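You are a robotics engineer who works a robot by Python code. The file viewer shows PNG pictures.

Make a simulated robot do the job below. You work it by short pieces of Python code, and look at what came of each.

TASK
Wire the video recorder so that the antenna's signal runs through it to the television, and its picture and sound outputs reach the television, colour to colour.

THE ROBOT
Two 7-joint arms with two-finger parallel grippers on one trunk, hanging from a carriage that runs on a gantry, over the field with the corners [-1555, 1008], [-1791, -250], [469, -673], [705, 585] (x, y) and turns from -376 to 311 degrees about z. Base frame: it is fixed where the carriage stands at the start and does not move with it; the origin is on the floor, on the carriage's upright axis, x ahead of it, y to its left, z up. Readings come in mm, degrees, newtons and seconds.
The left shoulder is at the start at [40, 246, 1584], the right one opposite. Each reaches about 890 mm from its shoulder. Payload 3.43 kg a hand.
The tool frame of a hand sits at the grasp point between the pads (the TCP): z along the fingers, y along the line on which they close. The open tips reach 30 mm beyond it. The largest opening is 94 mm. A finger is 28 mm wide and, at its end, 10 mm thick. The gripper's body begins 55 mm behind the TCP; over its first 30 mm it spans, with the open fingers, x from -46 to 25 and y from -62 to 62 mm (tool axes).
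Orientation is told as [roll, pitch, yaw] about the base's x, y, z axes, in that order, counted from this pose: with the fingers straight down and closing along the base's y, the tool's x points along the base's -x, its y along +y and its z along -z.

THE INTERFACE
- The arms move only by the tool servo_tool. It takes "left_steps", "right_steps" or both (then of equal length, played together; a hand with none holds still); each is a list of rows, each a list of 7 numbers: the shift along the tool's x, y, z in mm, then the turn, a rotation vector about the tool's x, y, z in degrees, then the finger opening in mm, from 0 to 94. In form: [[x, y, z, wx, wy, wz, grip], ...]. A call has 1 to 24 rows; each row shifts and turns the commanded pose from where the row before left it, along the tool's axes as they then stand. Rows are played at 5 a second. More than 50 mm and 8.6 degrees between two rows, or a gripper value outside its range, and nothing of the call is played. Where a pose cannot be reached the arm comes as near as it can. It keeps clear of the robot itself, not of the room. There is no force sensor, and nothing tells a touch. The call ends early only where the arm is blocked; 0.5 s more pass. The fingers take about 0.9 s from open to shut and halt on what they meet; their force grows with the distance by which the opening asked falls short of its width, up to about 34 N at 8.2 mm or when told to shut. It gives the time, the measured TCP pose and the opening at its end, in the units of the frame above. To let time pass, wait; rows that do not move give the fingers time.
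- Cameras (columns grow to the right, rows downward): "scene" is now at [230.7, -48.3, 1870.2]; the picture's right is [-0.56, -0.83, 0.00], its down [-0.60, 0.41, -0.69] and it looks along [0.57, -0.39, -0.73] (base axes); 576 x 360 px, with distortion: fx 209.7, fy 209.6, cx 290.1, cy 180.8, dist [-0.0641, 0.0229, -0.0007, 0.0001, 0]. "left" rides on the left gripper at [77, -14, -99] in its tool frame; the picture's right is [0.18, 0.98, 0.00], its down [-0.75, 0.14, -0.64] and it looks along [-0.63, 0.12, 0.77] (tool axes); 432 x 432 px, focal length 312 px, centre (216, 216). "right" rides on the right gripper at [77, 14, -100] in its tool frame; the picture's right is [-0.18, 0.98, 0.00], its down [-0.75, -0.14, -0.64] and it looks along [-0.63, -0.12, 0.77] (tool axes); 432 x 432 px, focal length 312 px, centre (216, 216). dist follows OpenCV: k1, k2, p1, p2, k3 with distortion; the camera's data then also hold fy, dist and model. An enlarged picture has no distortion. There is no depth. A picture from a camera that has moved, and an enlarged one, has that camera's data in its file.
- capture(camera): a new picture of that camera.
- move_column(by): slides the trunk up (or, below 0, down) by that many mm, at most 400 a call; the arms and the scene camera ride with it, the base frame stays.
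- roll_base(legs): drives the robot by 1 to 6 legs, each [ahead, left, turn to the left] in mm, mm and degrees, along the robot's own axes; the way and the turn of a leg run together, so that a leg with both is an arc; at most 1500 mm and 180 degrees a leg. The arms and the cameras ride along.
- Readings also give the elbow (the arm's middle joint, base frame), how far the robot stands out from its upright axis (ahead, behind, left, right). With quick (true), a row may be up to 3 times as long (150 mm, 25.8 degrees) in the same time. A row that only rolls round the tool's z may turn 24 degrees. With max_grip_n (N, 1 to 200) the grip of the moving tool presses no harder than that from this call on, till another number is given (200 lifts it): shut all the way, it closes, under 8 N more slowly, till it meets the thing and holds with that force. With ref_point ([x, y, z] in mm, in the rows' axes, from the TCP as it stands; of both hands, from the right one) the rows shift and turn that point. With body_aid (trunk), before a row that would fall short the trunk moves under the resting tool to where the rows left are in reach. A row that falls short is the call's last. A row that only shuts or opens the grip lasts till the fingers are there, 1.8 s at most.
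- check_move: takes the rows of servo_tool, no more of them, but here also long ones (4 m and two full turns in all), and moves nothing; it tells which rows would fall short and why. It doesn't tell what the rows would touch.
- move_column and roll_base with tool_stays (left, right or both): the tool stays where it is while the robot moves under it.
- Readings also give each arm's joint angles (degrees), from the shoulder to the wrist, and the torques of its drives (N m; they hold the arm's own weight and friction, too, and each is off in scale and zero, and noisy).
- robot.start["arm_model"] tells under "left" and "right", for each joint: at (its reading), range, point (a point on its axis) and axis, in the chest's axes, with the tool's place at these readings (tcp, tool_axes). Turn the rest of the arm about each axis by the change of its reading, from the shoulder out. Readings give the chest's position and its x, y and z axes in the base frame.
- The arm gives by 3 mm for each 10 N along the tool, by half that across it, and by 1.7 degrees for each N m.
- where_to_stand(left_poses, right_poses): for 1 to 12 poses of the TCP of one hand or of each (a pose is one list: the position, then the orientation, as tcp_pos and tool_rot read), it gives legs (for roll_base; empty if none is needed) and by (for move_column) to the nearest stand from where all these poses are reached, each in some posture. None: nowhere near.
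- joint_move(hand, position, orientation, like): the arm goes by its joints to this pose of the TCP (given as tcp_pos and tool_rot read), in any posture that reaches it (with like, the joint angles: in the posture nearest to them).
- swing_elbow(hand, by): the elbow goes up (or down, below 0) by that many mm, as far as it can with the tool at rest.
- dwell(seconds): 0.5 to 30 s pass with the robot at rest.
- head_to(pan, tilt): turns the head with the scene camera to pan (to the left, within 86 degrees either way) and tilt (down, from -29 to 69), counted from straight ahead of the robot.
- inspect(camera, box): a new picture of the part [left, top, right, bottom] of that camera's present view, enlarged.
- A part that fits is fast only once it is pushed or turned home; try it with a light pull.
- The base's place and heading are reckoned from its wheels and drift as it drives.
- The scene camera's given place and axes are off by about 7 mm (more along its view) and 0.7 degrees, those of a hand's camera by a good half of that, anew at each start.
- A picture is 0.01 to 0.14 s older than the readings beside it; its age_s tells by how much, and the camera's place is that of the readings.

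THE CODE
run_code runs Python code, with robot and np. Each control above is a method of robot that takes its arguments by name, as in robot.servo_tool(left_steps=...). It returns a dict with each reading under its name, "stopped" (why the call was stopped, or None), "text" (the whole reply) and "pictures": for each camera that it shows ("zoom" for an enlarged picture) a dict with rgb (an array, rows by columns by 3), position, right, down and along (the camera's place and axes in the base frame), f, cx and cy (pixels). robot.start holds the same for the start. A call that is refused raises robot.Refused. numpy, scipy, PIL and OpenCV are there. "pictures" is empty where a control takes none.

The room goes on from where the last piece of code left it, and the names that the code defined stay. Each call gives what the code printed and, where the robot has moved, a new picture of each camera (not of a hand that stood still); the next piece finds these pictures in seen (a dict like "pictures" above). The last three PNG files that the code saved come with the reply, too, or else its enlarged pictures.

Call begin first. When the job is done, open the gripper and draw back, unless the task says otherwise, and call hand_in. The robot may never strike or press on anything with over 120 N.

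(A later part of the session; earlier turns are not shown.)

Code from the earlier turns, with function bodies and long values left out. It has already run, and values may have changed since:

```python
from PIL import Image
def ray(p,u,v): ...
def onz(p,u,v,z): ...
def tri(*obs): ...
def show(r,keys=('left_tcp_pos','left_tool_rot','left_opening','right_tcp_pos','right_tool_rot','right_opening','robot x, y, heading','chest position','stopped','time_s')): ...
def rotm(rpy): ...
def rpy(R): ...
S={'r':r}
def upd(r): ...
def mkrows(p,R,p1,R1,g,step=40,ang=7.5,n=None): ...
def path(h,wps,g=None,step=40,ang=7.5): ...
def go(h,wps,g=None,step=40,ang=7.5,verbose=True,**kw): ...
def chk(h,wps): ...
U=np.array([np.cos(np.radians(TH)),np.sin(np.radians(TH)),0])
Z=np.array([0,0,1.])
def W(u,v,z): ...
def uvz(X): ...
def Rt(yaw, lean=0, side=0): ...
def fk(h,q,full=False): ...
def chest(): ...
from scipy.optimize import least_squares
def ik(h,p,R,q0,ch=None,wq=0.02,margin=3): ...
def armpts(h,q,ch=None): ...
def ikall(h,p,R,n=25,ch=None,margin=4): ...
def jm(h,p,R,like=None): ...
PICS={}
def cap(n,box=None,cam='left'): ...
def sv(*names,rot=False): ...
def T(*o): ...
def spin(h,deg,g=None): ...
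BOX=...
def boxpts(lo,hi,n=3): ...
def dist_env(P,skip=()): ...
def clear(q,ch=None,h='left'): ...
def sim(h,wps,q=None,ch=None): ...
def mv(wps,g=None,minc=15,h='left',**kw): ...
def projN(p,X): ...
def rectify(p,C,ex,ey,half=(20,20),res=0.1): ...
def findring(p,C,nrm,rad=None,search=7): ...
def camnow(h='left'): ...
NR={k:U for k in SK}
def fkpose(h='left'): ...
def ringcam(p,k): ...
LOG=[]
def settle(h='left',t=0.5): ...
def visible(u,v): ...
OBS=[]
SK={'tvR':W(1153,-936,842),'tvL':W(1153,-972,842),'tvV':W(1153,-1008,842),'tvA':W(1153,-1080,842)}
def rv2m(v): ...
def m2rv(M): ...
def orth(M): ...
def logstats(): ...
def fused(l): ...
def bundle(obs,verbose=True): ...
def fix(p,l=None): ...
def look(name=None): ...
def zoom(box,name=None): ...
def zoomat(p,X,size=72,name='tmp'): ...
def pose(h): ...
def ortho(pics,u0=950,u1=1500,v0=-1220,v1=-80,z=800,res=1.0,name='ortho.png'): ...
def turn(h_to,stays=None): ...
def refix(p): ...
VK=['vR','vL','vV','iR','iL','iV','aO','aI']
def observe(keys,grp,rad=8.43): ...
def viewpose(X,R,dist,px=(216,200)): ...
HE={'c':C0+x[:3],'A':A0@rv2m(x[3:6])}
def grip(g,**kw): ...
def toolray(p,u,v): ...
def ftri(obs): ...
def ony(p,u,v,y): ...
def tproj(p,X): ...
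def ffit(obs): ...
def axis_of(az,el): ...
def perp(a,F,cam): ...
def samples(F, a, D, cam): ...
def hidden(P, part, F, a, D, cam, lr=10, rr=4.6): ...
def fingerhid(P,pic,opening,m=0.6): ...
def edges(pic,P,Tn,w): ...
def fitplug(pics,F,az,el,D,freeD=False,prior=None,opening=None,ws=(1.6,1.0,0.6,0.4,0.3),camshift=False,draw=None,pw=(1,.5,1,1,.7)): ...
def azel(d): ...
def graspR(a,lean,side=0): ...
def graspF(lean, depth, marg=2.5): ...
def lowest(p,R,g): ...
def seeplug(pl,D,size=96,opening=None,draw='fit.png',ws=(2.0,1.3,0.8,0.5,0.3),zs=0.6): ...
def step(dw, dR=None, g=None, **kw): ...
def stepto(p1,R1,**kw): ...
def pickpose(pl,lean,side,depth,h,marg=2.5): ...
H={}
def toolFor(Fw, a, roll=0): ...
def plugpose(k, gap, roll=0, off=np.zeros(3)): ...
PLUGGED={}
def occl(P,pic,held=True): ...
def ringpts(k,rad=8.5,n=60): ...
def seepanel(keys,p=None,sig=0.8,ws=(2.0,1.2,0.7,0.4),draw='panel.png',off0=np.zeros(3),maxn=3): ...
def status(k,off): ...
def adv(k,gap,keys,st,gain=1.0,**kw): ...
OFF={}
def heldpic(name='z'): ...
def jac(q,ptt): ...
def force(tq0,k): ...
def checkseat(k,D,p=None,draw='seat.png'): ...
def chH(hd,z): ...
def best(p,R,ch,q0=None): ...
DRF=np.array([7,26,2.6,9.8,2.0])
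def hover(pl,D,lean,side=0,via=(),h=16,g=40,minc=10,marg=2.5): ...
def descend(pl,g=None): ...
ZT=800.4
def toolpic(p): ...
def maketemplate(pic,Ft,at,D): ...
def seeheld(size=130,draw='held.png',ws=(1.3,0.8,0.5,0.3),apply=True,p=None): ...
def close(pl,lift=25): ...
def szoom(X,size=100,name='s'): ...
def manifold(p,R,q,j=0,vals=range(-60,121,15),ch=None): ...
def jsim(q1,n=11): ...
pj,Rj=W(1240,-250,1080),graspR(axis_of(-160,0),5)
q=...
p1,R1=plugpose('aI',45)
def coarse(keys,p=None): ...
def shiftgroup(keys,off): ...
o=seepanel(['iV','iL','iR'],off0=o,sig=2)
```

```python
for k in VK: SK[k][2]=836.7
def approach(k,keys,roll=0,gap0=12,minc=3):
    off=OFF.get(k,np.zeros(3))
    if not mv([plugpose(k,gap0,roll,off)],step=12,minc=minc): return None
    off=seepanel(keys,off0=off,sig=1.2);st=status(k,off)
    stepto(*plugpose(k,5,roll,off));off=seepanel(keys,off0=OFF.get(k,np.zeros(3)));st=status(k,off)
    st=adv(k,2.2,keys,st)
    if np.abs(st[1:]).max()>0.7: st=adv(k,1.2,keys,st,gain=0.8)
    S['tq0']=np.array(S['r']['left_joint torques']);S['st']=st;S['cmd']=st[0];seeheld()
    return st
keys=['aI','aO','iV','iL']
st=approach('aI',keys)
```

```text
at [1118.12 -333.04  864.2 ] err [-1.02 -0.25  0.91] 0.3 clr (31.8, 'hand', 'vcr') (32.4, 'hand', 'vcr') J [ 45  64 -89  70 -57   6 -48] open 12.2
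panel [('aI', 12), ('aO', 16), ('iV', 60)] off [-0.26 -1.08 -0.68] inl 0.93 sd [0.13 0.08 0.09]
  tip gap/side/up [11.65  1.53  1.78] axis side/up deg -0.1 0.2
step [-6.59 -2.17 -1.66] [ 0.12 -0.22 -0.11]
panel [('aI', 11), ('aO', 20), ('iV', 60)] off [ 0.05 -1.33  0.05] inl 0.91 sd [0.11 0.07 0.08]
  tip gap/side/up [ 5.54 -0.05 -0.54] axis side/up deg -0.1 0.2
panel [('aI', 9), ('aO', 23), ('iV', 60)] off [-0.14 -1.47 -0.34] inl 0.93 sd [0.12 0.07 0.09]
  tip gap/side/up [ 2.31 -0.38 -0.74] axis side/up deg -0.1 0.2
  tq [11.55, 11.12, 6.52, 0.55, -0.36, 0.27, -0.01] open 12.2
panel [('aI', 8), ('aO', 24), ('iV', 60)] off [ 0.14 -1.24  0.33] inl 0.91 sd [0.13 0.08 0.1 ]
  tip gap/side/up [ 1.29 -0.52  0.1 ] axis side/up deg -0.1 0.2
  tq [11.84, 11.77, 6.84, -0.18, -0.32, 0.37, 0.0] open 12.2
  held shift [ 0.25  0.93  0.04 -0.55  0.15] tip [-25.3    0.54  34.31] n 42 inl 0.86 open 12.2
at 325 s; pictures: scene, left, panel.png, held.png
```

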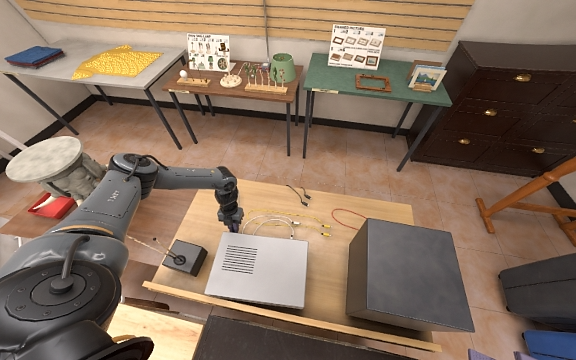

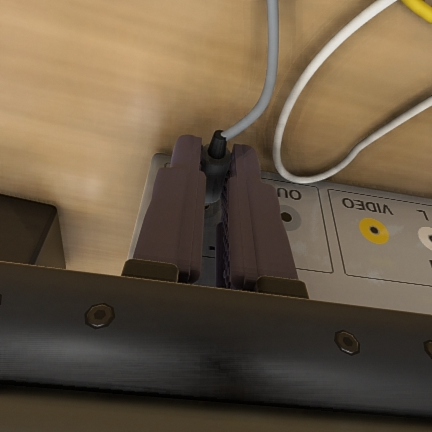

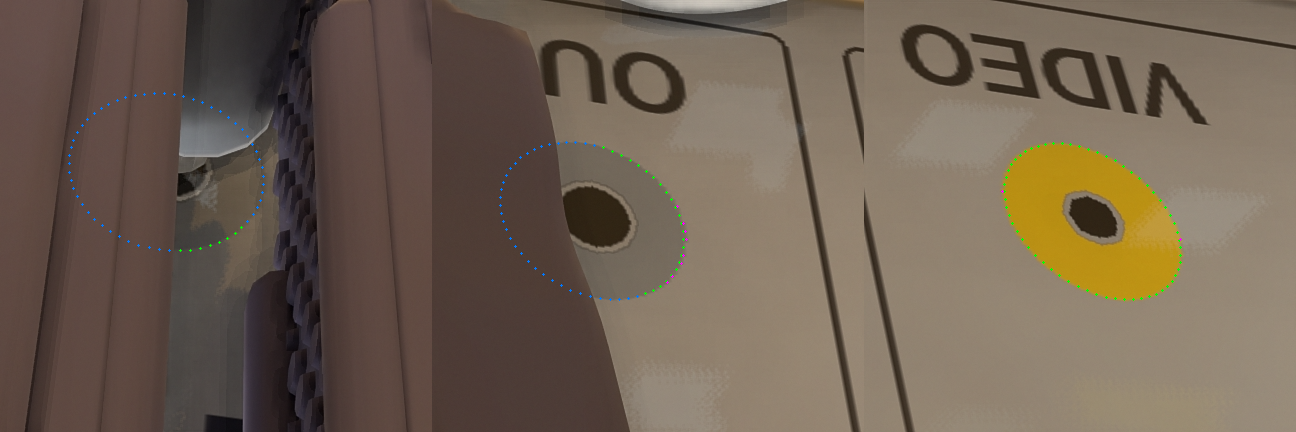

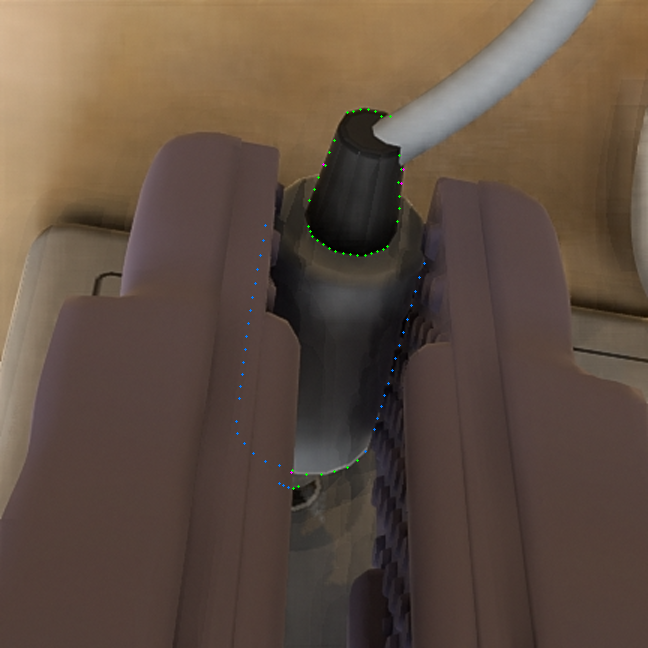

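```python
def push(k,keys,fmax=15,nmax=9,d0=4,dz=0):
    st=S['st'];home=H['D'][3]
    for i in range(nmax):
        d=d0 if st[0]>-home+0.3 else 3
        ex=np.cross(Z,NR[k]);corr=-(0.5*st[1]*ex+0.5*st[2]*Z) if (i==0 and st[0]>0) else 0
        step(-d*NR[k]+corr);S['cmd']-=d
        p=look();off=seepanel_q(keys,p,OFF.get(k,np.zeros(3)));seeheld_q(p);st=status_q(k,off);F=force_q(k);S['st']=st;S['off']=off
        print('cmd %.1f'%S['cmd'],'tip',st,'F',np.round(F,1),'slip',H['x'],'off',uvz(off))
        if F[0]>fmax or abs(H['x'][3])>4 or abs(H['x'][0])>2.5 or np.abs(F[1:]).max()>9: break
    return st
import io,contextlib
def quiet(f):
    def g(*a,**k):
        with contextlib.redirect_stdout(io.StringIO()): return f(*a,**k)
    return g
seepanel_q=quiet(lambda keys,p,off:seepanel(keys,p=p,off0=off,sig=1.0));seeheld_q=quiet(lambda p:seeheld(p=p));status_q=quiet(status);force_q=quiet(lambda k:force(S['tq0'],k))
OFF['aI']=W(0,-1.3,0)
st=push('aI',keys)
```

```text
cmd -2.7 tip [-1.66  0.19 -0.3 ] F [ 2.5  0.6 -0.4] slip [ 0.2   0.93 -0.09  0.46  0.15] off [-0.73 -1.02 -0.47]
cmd -6.7 tip [-3.74  0.31 -0.19] F [5.7 0.3 0.6] slip [ 0.21  0.92 -0.11  0.51  0.13] off [-0.78 -1.83 -0.42]
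cmd -10.7 tip [-5.57  0.17 -0.3 ] F [ 9.7 -0.6  1.8] slip [ 0.19  0.91 -0.12  0.56  0.08] off [ 0.21 -0.74 -0.48]
cmd -14.7 tip [-9.92  0.05 -0.74] F [ 8.7 -0.3  1.5] slip [ 0.04  0.94 -0.2   1.89  0.08] off [ 0.56 -1.01 -0.08]
cmd -17.7 tip [-9.96 -0.03 -0.87] F [13.3 -0.6  3.7] slip [ 0.07  0.95 -0.21  2.06  0.15] off [-0.06 -0.66  0.35]
cmd -20.7 tip [-10.51  -0.02  -1.01] F [13.9 -0.6  5. ] slip [ 0.08  0.96 -0.18  2.02  0.18] off [-1.66  0.17  0.36]
cmd -23.7 tip [-10.38   0.08  -0.87] F [16.9 -1.4  5.7] slip [ 0.11  0.94 -0.25  1.96  0.08] off [-1.51  0.44  0.17]
at 332 s; pictures: scene, left, panel.png, held.png
```

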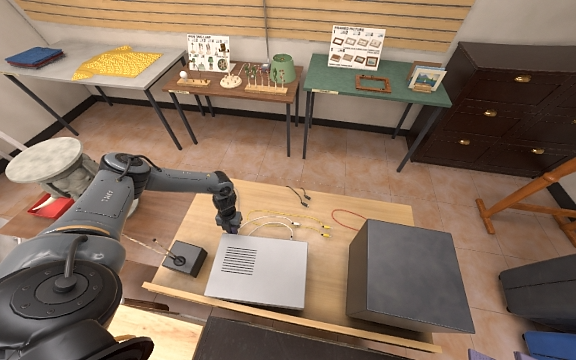

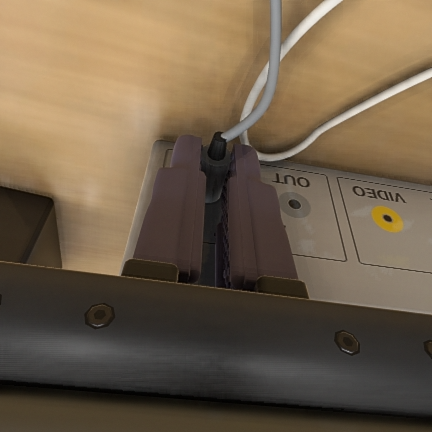

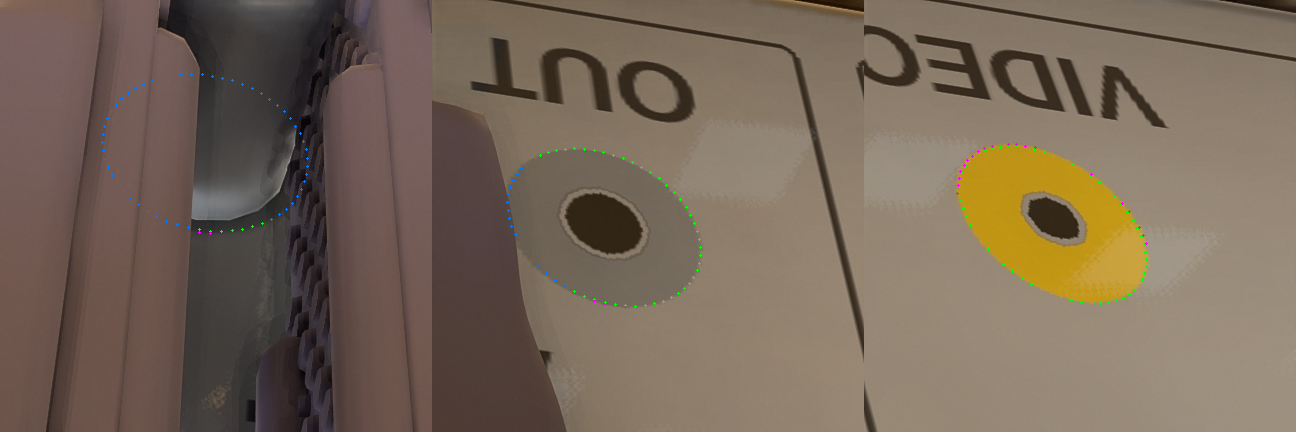

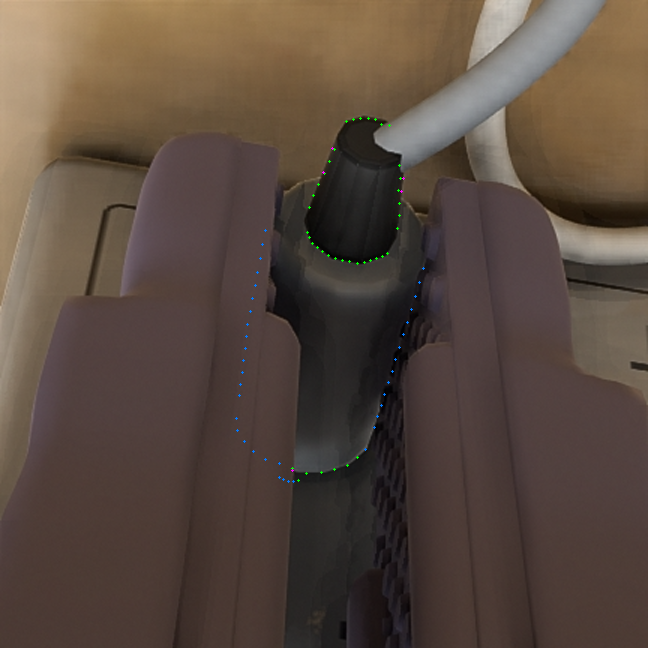

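```python
def finish(k,keys,pull=3.0):
    F=force_q(k);off=S['off'];st=S['st']
    zero=st[0]+(off-OFF.get(k,np.zeros(3)))@NR[k]
    back=zero-S['cmd'];step(back*NR[k]);S['cmd']+=back
    for d in (0,pull):
        if d:step(d*NR[k]);S['cmd']+=d
        p=look();off=seepanel_q(keys,p,off);seeheld_q(p);st=status_q(k,off);F=force_q(k)
        print('cmd %.1f'%S['cmd'],'tip',st,'F',np.round(F,1),'slip',H['x'],'off',uvz(off))
    ok=st[0]<-H['D'][3]+0.9
    step(-(pull+1)*NR[k]);S['cmd']-=pull+1;S['off']=off
    return ok
def release(k,up=45):
    D=H['D'];grip(2*D[0]+8);p,R=pose('left');PLUGGED[k]=D;H['D']=None
    step(6*Z+3*NR[k]);step(-up*R[:,2]+5*NR[k])
if finish('aI',keys): release('aI');print('released')
```

```text
cmd -11.8 tip [-10.44   0.11  -0.77] F [ 2.6 -0.3  1.1] slip [ 0.11  0.93 -0.27  1.87  0.01] off [-1.86  0.34 -0.31]
cmd -8.8 tip [-10.42   0.11  -0.68] F [-2.1 -0.9 -1.4] slip [ 0.06  0.94 -0.2   1.83  0.07] off [-1.59  0.15  0.06]
released
at 338 s; pictures: scene, left, panel.png, held.png
```

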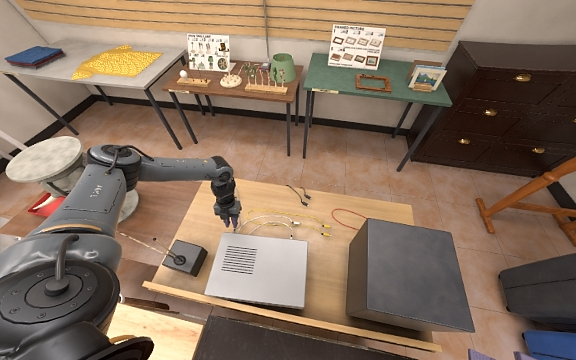

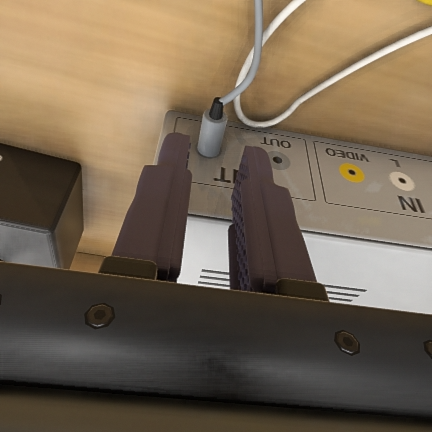

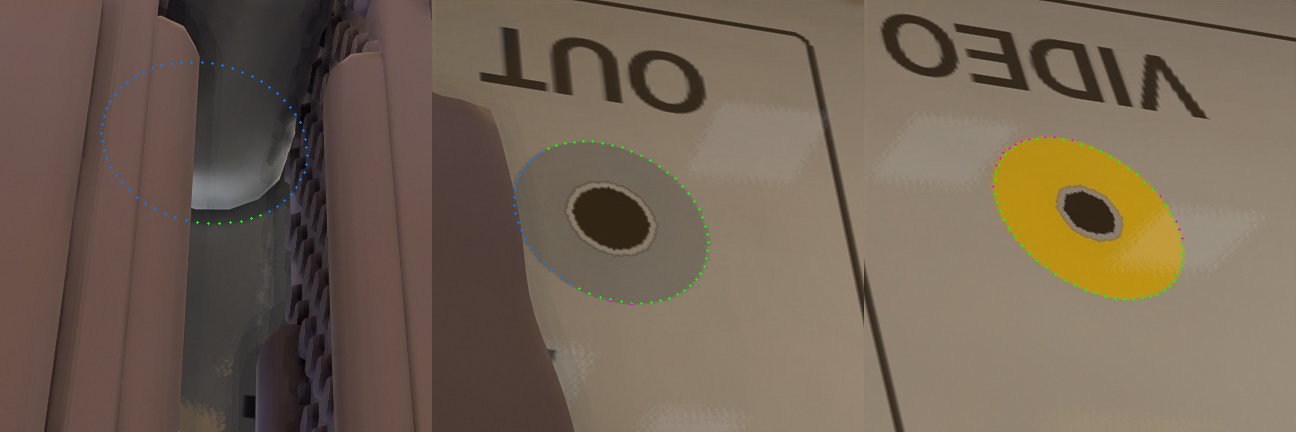

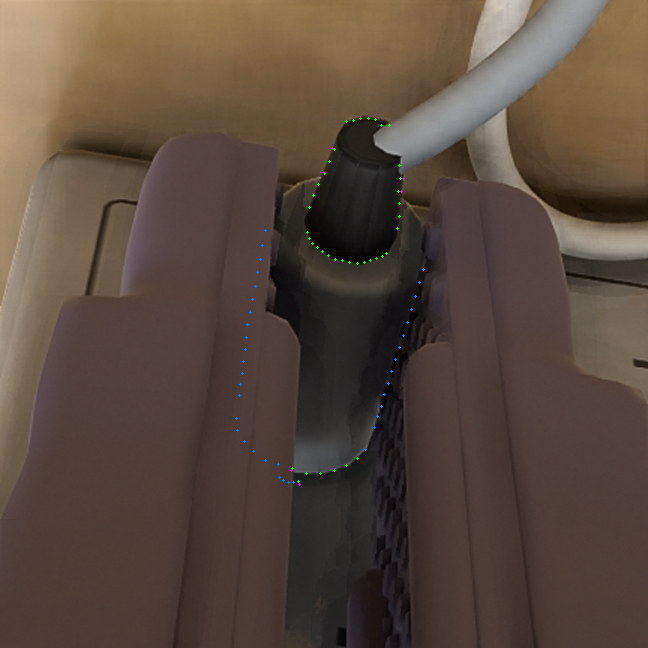

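```python
mv([(W(1200,-280,1020),Rt(-180,10))],g=94);p=look('n0');zoomat(p,W(1230,-260,807),150,'n0z')
for i,(X,R,d,px) in enumerate([(SK['ant'],Rt(-180,-25,0),230,(216,190))]):
    if mv([viewpose(X,R,d,px)],minc=30): p=look(f'n{i+1}');zoomat(p,SK['ant'],180,f'n{i+1}z')
sv('n0','n0z','n1z')
```

```text
at [1199.49 -279.99 1019.88] err [-0.51  0.01 -0.12] 0.5 clr (115.3, 'hand', 'vcr') (169.6, 'upper', 'rod') J [ 50  89 -81  96 -52 -10 -51] open 94.1
at [1078.41 -161.16  891.44] err [ 1.25 -1.52 -0.63] 0.6 clr (86.8, 'hand', 'vcr') (85.7, 'hand', 'vcr') J [ 41  72 -95  59 -60  23 -69] open 94.1
at 342 s; pictures: scene, left, n0.png, n0z.png, n1z.png
```

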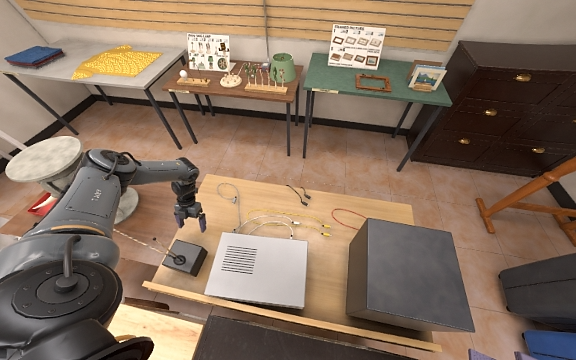

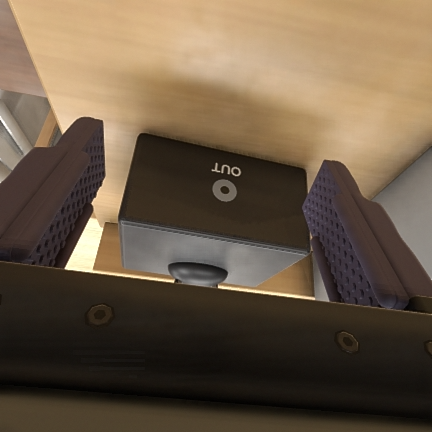

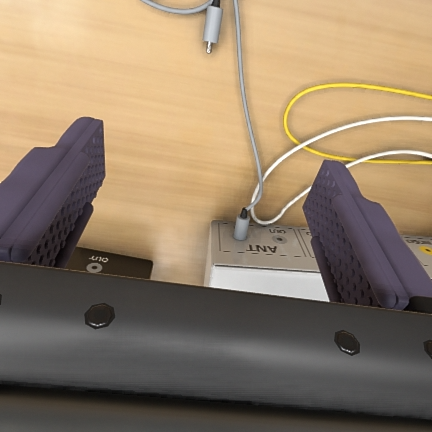

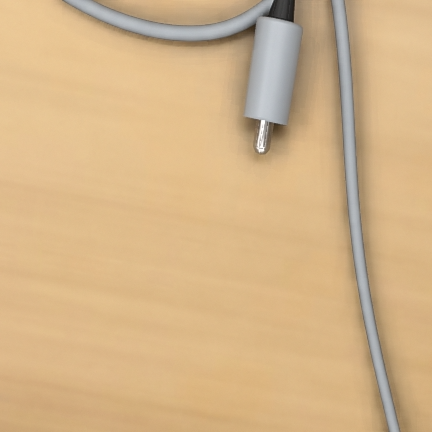

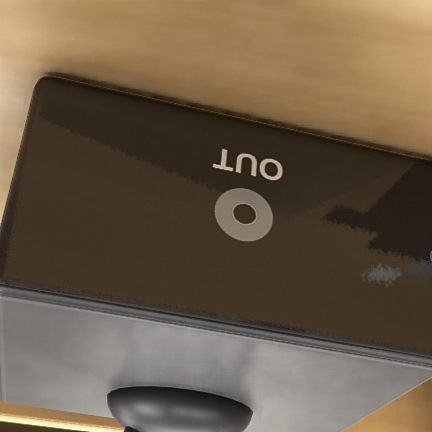

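```python
p=PICS['n1z']
A_=onz(p,45,74,ZT);B_=onz(p,430,160,ZT);d=A_-B_;d/=np.linalg.norm(d);NR['ant']=np.cross(d,Z);print(uvz(A_),uvz(B_),uvz(NR['ant']))
o=coarse(['ant']);SK['ant']=SK['ant']+o
observe(['ant'],2,8.5);PICS['an0']=look();PICS['an0z']=zoomat(PICS['an0'],SK['ant'],230)
for i,(X,R,d,px) in enumerate([(SK['ant'],Rt(-205,-15,5),220,(216,190)),(SK['ant'],Rt(-150,-15,-5),230,(216,190)),(SK['ant'],Rt(-185,-15,0),185,(216,190))]):
    if mv([viewpose(X,R,d,px)],minc=25): observe(['ant'],2,8.5);PICS[f'an{i+1}']=look();PICS[f'an{i+1}z']=zoomat(PICS[f'an{i+1}'],SK['ant'],260)
z=szoom(W(880,-170,830),62)
```

```text
[1002.02 -115.33  800.4 ] [ 993.43 -239.63  800.4 ] [ 1.   -0.07  0.  ]
numpy/_core/fromnumeric.py:3860: RuntimeWarning: Mean of empty slice.
  return _methods._mean(a, axis=axis, dtype=dtype,
numpy/_core/_methods.py:144: RuntimeWarning: invalid value encountered in scalar divide
  ret = ret.dtype.type(ret / rcount)
[]
Traceback (most recent call last):
  File "code89", line 5, in <module>
    observe(['ant'],2,8.5);PICS['an0']=look();PICS['an0z']=zoomat(PICS['an0'],SK['ant'],230)
                                                           ~~~~~~^^^^^^^^^^^^^^^^^^^^^^^^^^^
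  File "code39", line 15, in zoomat
    u,v=proj(p,X);l=int(np.clip(round(u-size/2),0,432-size));t=int(np.clip(round(v-size/2),0,432-size))
                                ~~~~~^^^^^^^^^^
ValueError: cannot convert float NaN to integer
at 343 s; pictures: scene, 831_zoom.png
```

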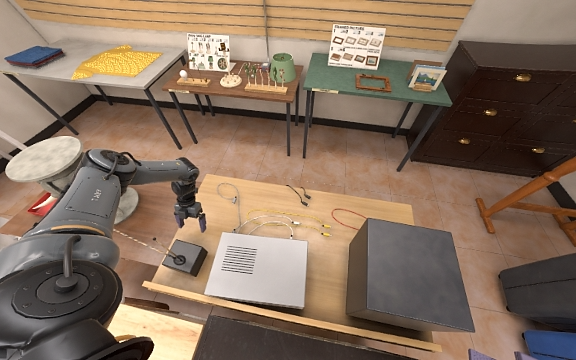

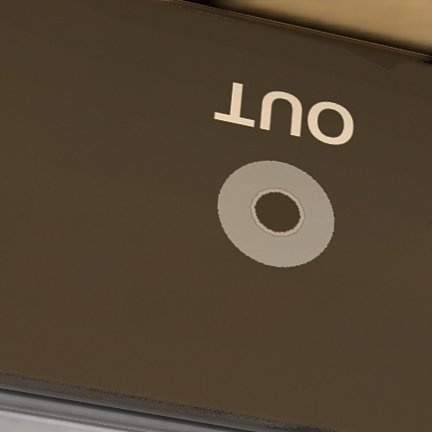

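```python
o,d=ray(PICS['n1z'],244,214);SK['ant']=o+d*((A_-o)@NR['ant'])/(d@NR['ant']);print(uvz(SK['ant']))
BOX['ant']=([860,-245,790],[1004,-110,868])
o=coarse(['ant']);SK['ant']=SK['ant']+o
observe(['ant'],2,8.5);PICS['an0']=look();PICS['an0z']=zoomat(PICS['an0'],SK['ant'],230)
for i,(X,R,d,px) in enumerate([(SK['ant'],Rt(-205,-15,5),220,(216,190)),(SK['ant'],Rt(-150,-15,-5),230,(216,190)),(SK['ant'],Rt(-185,-15,0),185,(216,190))]):
    if mv([viewpose(X,R,d,px)],minc=25): observe(['ant'],2,8.5);PICS[f'an{i+1}']=look();PICS[f'an{i+1}z']=zoomat(PICS[f'an{i+1}'],SK['ant'],260)
z=szoom(W(880,-170,830),62);sv('an3z')
```

```text
[ 997.62 -178.93  834.54]
ant [6.51 0.87 4.07] [-0.01 -0.18  0.12] r 8.81
['ant -0.0 -0.0 r8.50']
at [1075.79 -197.06  908.03] err [ 0.47 -0.32  0.24] 0.4 clr (67.2, 'hand', 'vcr') (67.7, 'hand', 'vcr') J [ 43  81 -94  81 -54   5 -81] open 94.1
['ant -1.2 0.3 r8.49']
at [1067.58 -130.63  915.7 ] err [-1.32  0.42  0.19] 0.3 clr (82.9, 'hand', 'vcr') (117.1, 'hand', 'ant') J [ 33  87 -92  75 -43  22 -34] open 94.1
['ant 0.9 -0.4 r8.45']
at [1050.54 -171.56  886.13] err [ 0.73  1.42 -0.  ] 0.2 clr (70.4, 'hand', 'vcr') (71.0, 'hand', 'vcr') J [ 34  82 -93  80 -44  11 -63] open 94.1
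['ant 0.6 -0.8 r8.42']
at 352 s; pictures: scene, left, s.png, an3z.png
```

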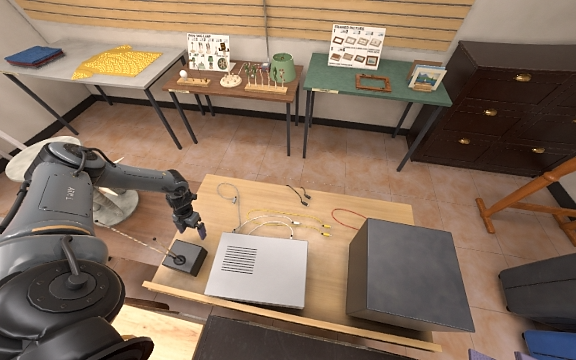

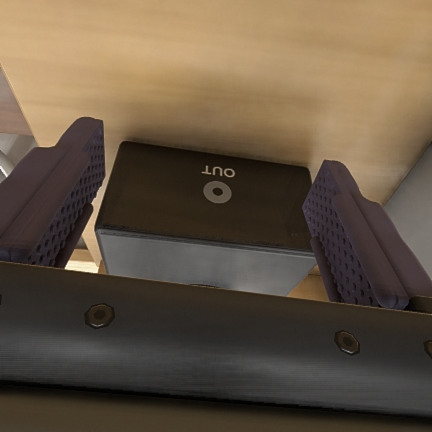

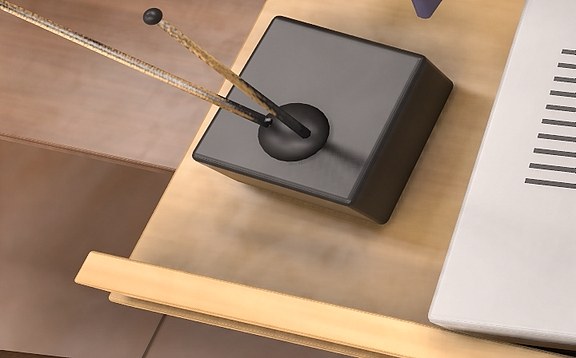

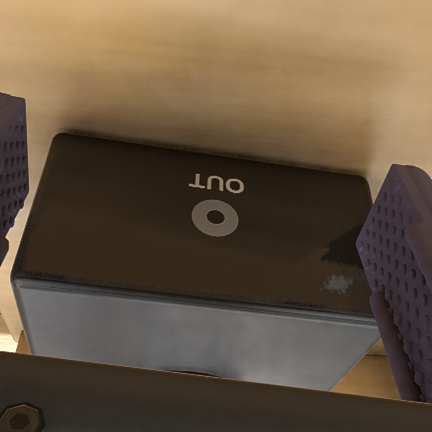

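```python
def locate(k,grp):
    ob=[o for o in OBS if o['k']==k and o['grp']==grp];cams=[]
    for o in ob:
        p,R=fused(LOG[o['view']]);cams.append((p+R@HE['c'],R@HE['A']))
    def f(X):
        res=[]
        for o,(pc,Rc) in zip(ob,cams):
            d=Rc.T@(X-pc);res+=list((d[:2]/d[2]-o['xy'])*d[2]/0.55)+[(np.linalg.norm(d)-8.5/o['ang'])/1.2]
        return res
    s=least_squares(f,SK[k]);print(uvz(s.x),np.round(s.fun,1));return s.x
SK['ant']=locate('ant',2)
# face direction from the upper front edge in two views
for n,a,b in [('an3z',(20,281),(378,316)),('n1z',(2,291),(430,358))]:
    A_=onz(PICS[n],*a,870);B_=onz(PICS[n],*b,870);d=A_-B_;d/=np.linalg.norm(d);print(uvz(A_),uvz(B_),azel(np.cross(d,Z)))
A_=onz(PICS['an3z'],66,132,803);B_=onz(PICS['an3z'],360,175,803);d=A_-B_;print(uvz(A_),uvz(B_),azel(np.cross(d,Z)))
t_=onz(PICS['n0z'],261,154,807.4);b_=onz(PICS['n0z'],280,17,807.4);print(uvz(t_),uvz(b_),azel(t_-b_))
a=(t_-b_)/np.linalg.norm(t_-b_);pl=dict(F=t_-9.8*a,a=a)
mv([(W(1150,-220,960),Rt(-180,0)),(W(1270,-260,960),Rt(-180,10))],g=94);p=look('n2');o=ortho([p,PICS['n0']],u0=1050,u1=1450,v0=-550,v1=-50,res=0.55,z=804)
```

```text
[1003.27 -178.15  838.09] [-0.1 -0.   0.9 -1.5  0.8  0.6  0.4  0.4  0.2  1.2 -0.7 -0.1]
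[1001.05 -116.14  870.  ] [ 996.16 -234.8   870.  ] (np.float64(-2.3566818492376314), np.float64(0.0))
[ 998.94 -116.86  870.  ] [ 994.63 -236.07  870.  ] (np.float64(-2.0728124148329012), np.float64(0.0))
[1004.58 -118.1   803.  ] [ 996.15 -237.73  803.  ] (np.float64(-4.035346531112123), np.float64(0.0))
[1241.97 -272.46  807.4 ] [1278.22 -271.97  807.4 ] (np.float64(-179.21392260761874), np.float64(0.0))
at [1268.45 -261.04  961.68] err [-1.55 -1.04  1.68] 0.2 clr (92.9, 'hand', 'vcr') (135.6, 'upper', 'rod') J [ 50  76 -84  70 -47  -3 -61] open 94.1
at 355 s; pictures: scene, left, ortho.png
```

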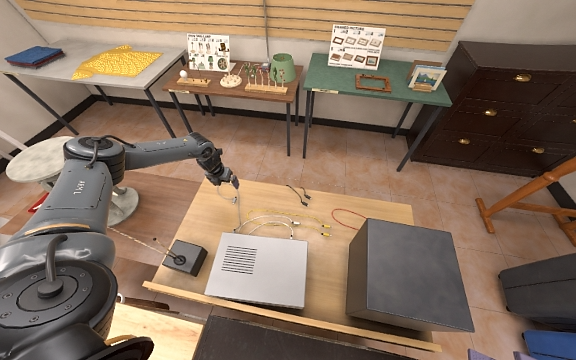

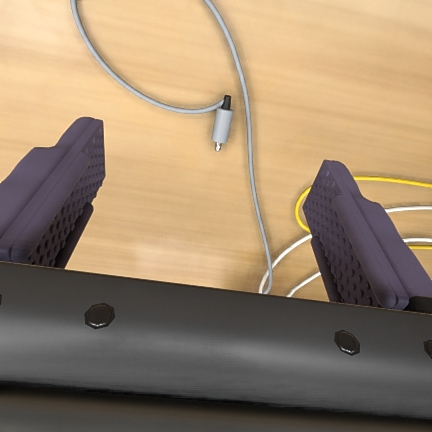

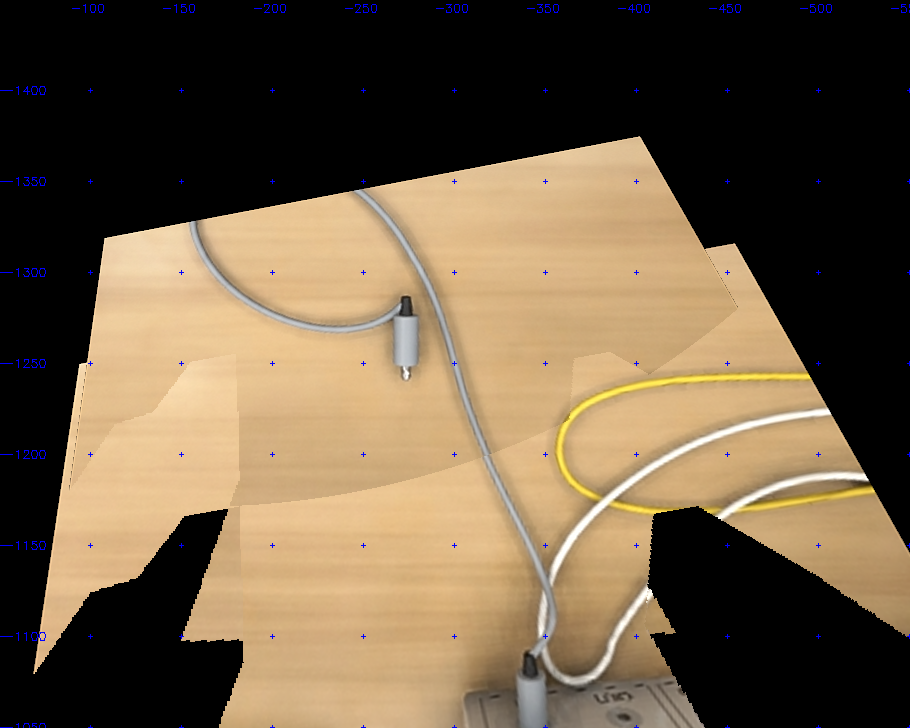

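```python
ims=[]
for n in ('an0z','an1z','an2z','an3z'):
    p=PICS[n];nr=axis_of(-3.5,0);ex=np.cross(Z,nr);res=[]
    for dz,w in ((-36,2.5),(31,2.5)):
        P=SK['ant']+np.linspace(-50,50,30)[:,None]*ex+dz*Z;sc=p['f']/np.linalg.norm(SK['ant']-p['position'])
        for it in range(3):
            e,n_,ok=edges(p,P,np.tile(ex,(30,1)),sc*(w if it==0 else 0.5));ok&=~occl(P,p,False)
            Q=np.array([onz(p,*uv,P[0,2]) for uv in e]);s_=(Q-SK['ant'])@ex;t_=(Q-SK['ant'])@nr;keep=ok.copy()
            for j in range(4):
                c=np.polyfit(s_[keep],t_[keep],1);r_=t_-np.polyval(c,s_);keep=ok&(np.abs(r_)<max(0.15,2*np.median(np.abs(r_[ok]))))
            P=P-((P-SK['ant'])@nr)[:,None]*nr+np.polyval(c,(P-SK['ant'])@ex)[:,None]*nr
        res.append((round(-3.5-np.degrees(c[0]),2),round(c[1],1),int(keep.sum()),round(r_[keep].std(),2)))
    print(n,res);ims.append(rectify(p,SK['ant'],ex,-Z,(75,50),0.3)[0])
Image.fromarray(np.vstack([np.hstack(ims[:2]),np.hstack(ims[2:])])).save('z.png')
```

```text
an0z [(np.float64(-3.93), np.float64(-0.8), 25, np.float64(0.11)), (np.float64(-3.95), np.float64(-4.2), 26, np.float64(0.07))]
an1z [(np.float64(-4.07), np.float64(-2.9), 30, np.float64(0.04)), (np.float64(-3.95), np.float64(-5.0), 30, np.float64(0.04))]
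an2z [(np.float64(-4.02), np.float64(-2.7), 30, np.float64(0.04)), (np.float64(-4.04), np.float64(-4.4), 30, np.float64(0.02))]
an3z [(np.float64(-4.16), np.float64(-1.4), 27, np.float64(0.09)), (np.float64(-3.1), np.float64(-4.4), 27, np.float64(0.34))]
at 355 s; pictures: z.png
```

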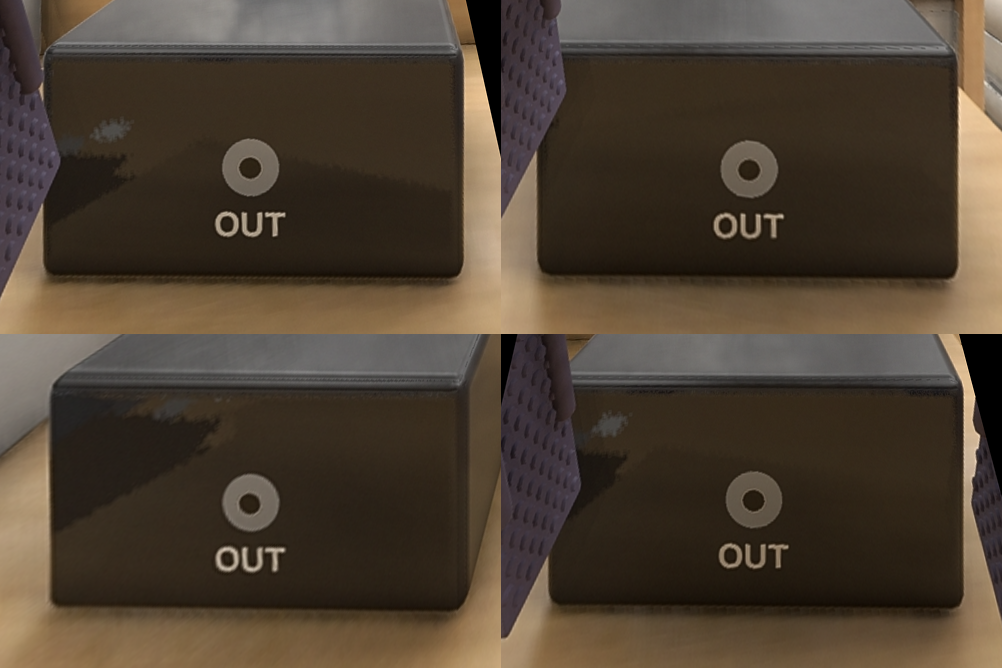

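```python
NR['ant']=axis_of(-4.0,0);BOX['ant']=([860,-245,790],[1004,-110,876])
pl=dict(F=W(1250.5,-273,807.4),a=axis_of(180,0))
pl=hover(pl,DRF,0,marg=-12)
```

```text
clearance at grasp ((79.0, 'upper', 'rod'), np.float64(0.0), array([ 46.41,  48.15, -95.51,  27.56, -44.78,  17.58, -67.22]))
at [1252.79 -273.32  846.63] err [ 0.29 -0.32 -0.37] 0.3 clr (83.4, 'upper', 'rod') (82.3, 'upper', 'rod') J [ 46  53 -89  35 -48  12 -69] open 39.8
plug [1250.96 -273.49  806.66] az 179.8 el -0.1 n 58 inl 0.93 sd [0.06 0.02 0.12 0.08 0.36] tool [-2.21  0.15 39.76] [-1. -0. -0.]
at 357 s; pictures: scene, left, fit.png
```

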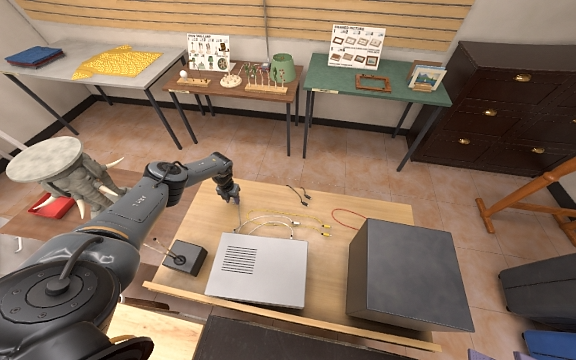

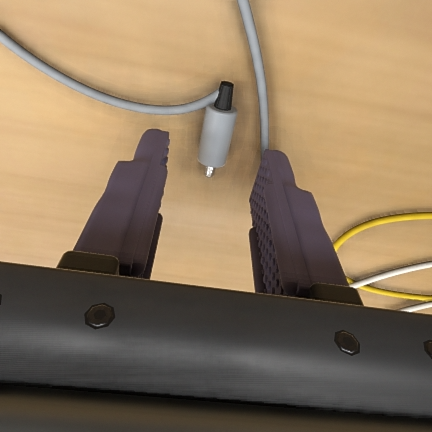

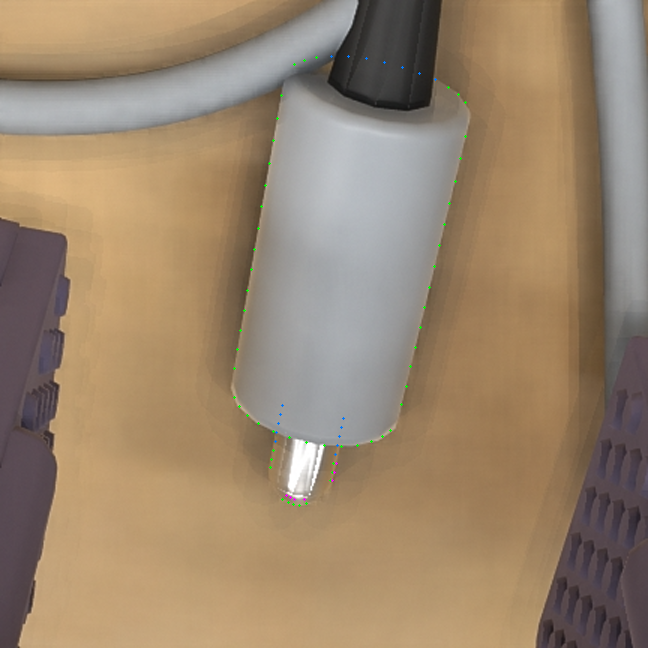

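```python
pl=descend(pl,g=19);close(pl,lift=12)
def setdown(F,a,via=(),g=None):
    D=H['D'];p1,R1=toolFor(W(F[0],F[1],ZT+D[0]),a)
    if not mv(list(via)+[(p1+10*Z,R1)],step=14,ang=5,minc=5):return None
    look();stepto(p1+0.3*Z,R1);grip(2*D[0]+8 if g is None else g);H['D']=None;step(18*Z)
    return dict(F=W(F[0],F[1],ZT+D[0]),a=a)
p,R=pose('left')
pl=setdown((1110,-200),axis_of(176,0),via=[(W(1190,-260,845),R)])
grip(40);pl=seeplug(pl,DRF,size=140,opening=40,ws=(3,2,1.3,.8,.5,.3))
```

```text
step [ -0.19  -0.12 -12.16] [-0.19  0.26 -0.17]
plug [1251.53 -271.95  806.72] az 180.2 el -2.1 n 49 inl 0.96 sd [0.08 0.03 0.12 0.1  0.32] tool [-2.51 -1.02 26.55] [-1.    0.    0.03]
step [-0.41  1.13 -2.95] [-0.17  0.26  0.2 ]
plug [1251.15 -272.47  806.42] az -179.8 el -1.8 n 47 inl 0.98 sd [0.09 0.03 0.13 0.09 0.31] tool [-2.53 -0.66 23.81] [-1.    0.    0.03]
want (array([-2. ,  0. , 23.6]), array([-1.,  0.,  0.]))
opening 12.8
  held shift [ 0.02  1.04 -0.39 -0.29  0.53] tip [-12.31   0.63  23.64] n 47 inl 0.91 open 12.8
  held shift [ 0.07  1.01 -0.45 -0.23  0.54] tip [-12.26   0.61  23.6 ] n 47 inl 0.89 open 12.8
at [1113.56 -200.53  843.19] err [ 0.36 -0.76  2.58] 0.2 clr (30.7, 'hand', 'vcr') (34.0, 'hand', 'vcr') J [ 28  76 -87  73 -33   3 -62] open 12.8
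step [ -0.38   0.62 -11.97] [ 0.11 -0.18  0.08]
plug [1109.53 -199.79  806.87] az 175.1 el -0.9 n 58 inl 0.91 sd [0.07 0.02 0.12 0.08 0.36] tool [-2.8   0.58 41.39] [-1.   -0.    0.04]
at 372 s; pictures: scene, left, held.png, fit.png
```

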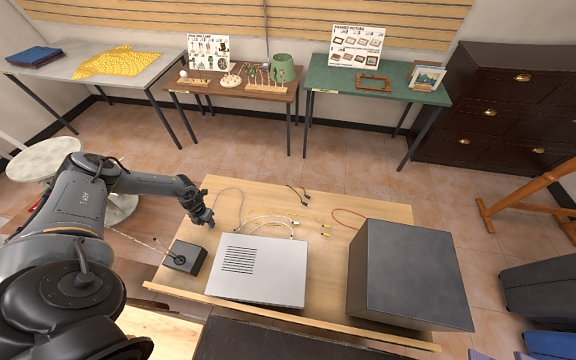

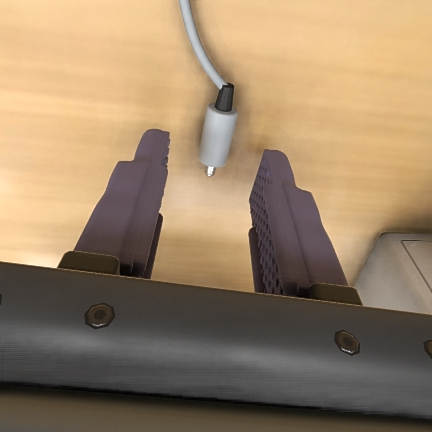

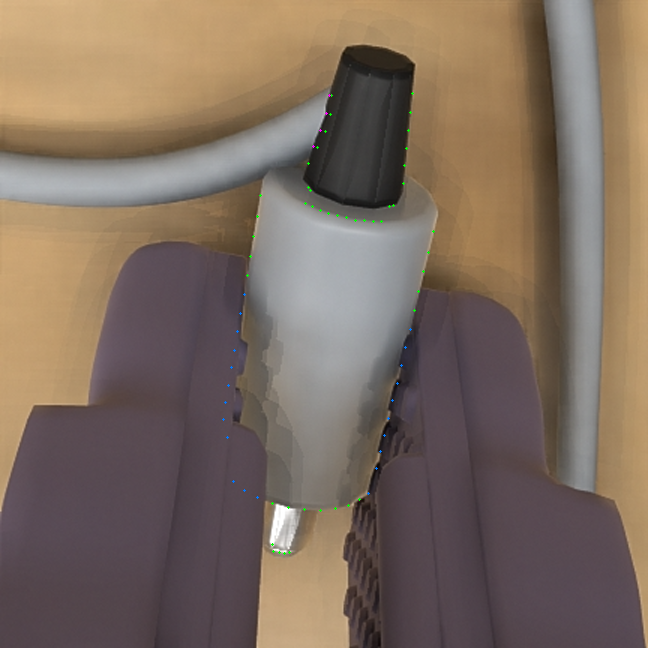

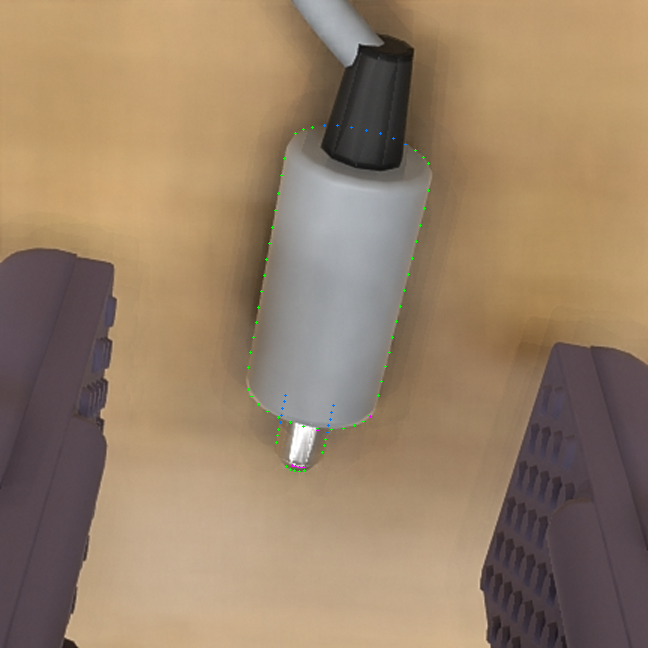

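```python
RODS=[(np.array([927,-174,880.]),np.array([920,-77,1215.])),(np.array([927,-174,880.]),np.array([912,-268,1210.]))]
def seeplug(pl,D,size=96,opening=None,draw='fit.png',ws=(2.0,1.3,0.8,0.5,0.3),zs=0.6):
    p=look();zp=zoomat(p,pl['F']-14*pl['a'],size,'last');z0_=ZT+D[0]
    f=fitplug([zp],pl['F'],azel(pl['a'])[0],0,D,prior=lambda F,a:[(F[2]-z0_)/zs,a[2]/0.003],opening=opening,draw=draw,ws=ws,pw=(1,.15,1,1,.25))
    tp,R=zp['tcp'];f['Ft']=R.T@(f['F']-tp);f['at']=R.T@f['a']
    print('plug',uvz(f['F']),'az %.1f el %.1f'%(f['az'],f['el']),'n',f['n'],'inl %.2f'%f['inl'],'tool',f['Ft'],f['at']);return f
depth=6.4;p1,R1=pickpose(pl,10,0,depth,16);mv([(p1,R1)],g=40,minc=5)
pl=seeplug(pl,DRF,size=110,opening=40);pl.update(lean=10,side=0,depth=depth,Dn=DRF,marg=2.5)
pl=descend(pl);close(pl,lift=30)
keys=['ant']
st=approach('ant',keys)
```

```text
at [1130.29 -199.73  847.95] err [-0.66  1.88 -0.49] 0.2 clr (38.8, 'hand', 'vcr') (39.1, 'hand', 'vcr') J [ 35  69 -87  60 -48  10 -68] open 39.5
plug [1108.53 -199.25  806.07] az 175.0 el -0.0 n 54 inl 0.91 tool [-14.05   1.21  45.23] [-0.98 -0.    0.18]
step [ -0.46  -1.1  -12.42] [-0.17 -0.17 -0.19]
plug [1109.58 -199.73  806.67] az 175.0 el -0.2 n 50 inl 0.80 tool [-14.93  -0.72  31.97] [-0.98 -0.    0.18]
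step [ 1.19  0.62 -3.24] [-0.15 -0.18 -0.14]
plug [1109.03 -199.85  807.28] az 174.8 el -0.1 n 50 inl 0.92 tool [-16.9   -0.42  28.1 ] [-0.99 -0.    0.17]
step [0.16 0.22 0.7 ] [ 0.28  0.32 -0.28]
plug [1109.04 -199.33  806.72] az 174.8 el -0.2 n 50 inl 0.96 tool [-16.44   0.71  29.24] [-0.98  0.    0.18]
want (array([-16.73,   0.  ,  28.92]), array([-0.98,  0.  ,  0.17]))
opening 12.4
  held shift [ 0.07 -0.27 -0.27 -0.5   0.1 ] tip [-26.05   0.51  30.5 ] n 45 inl 0.96 open 12.4
  held shift [ 0.27 -0.21 -0.5  -0.14  0.57] tip [-25.82   0.8   30.45] n 45 inl 0.84 open 12.4
at [1043.8  -180.33  864.69] err [-2.25  0.4   1.25] 0.3 clr (46.1, 'hand', 'vcr') (50.8, 'hand', 'ant') J [ 25  82 -87  82 -37   4 -61] open 12.4
panel [('ant', 13)] off [ 0.32 -1.07 -0.12] inl 1.00 sd [0.81 0.1  0.65]
  tip gap/side/up [10.03  1.55  1.12] axis side/up deg 0.2 -0.2
step [-5.04 -1.08 -1.22] [-0.03  0.2   0.15]
panel [('ant', 11)] off [ 0.36 -1.35 -0.17] inl 1.00 sd [0.6  0.11 0.48]
  tip gap/side/up [5.57 1.01 0.01] axis side/up deg -0.2 0.3
panel [('ant', 8)] off [-0.09 -0.37  0.14] inl 1.00 sd [0.62 0.2  0.5 ]
  tip gap/side/up [ 1.48 -0.06 -0.6 ] axis side/up deg -0.2 0.3
  tq [5.31, 16.86, 4.62, -0.83, -0.25, 0.25, 0.03] open 12.4
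  held shift [ 0.16 -0.21 -0.47 -0.78  0.33] tip [-25.98   0.69  30.17] n 43 inl 0.84 open 12.4
at 386 s; pictures: scene, left, fit.png, panel.png, held.png
```

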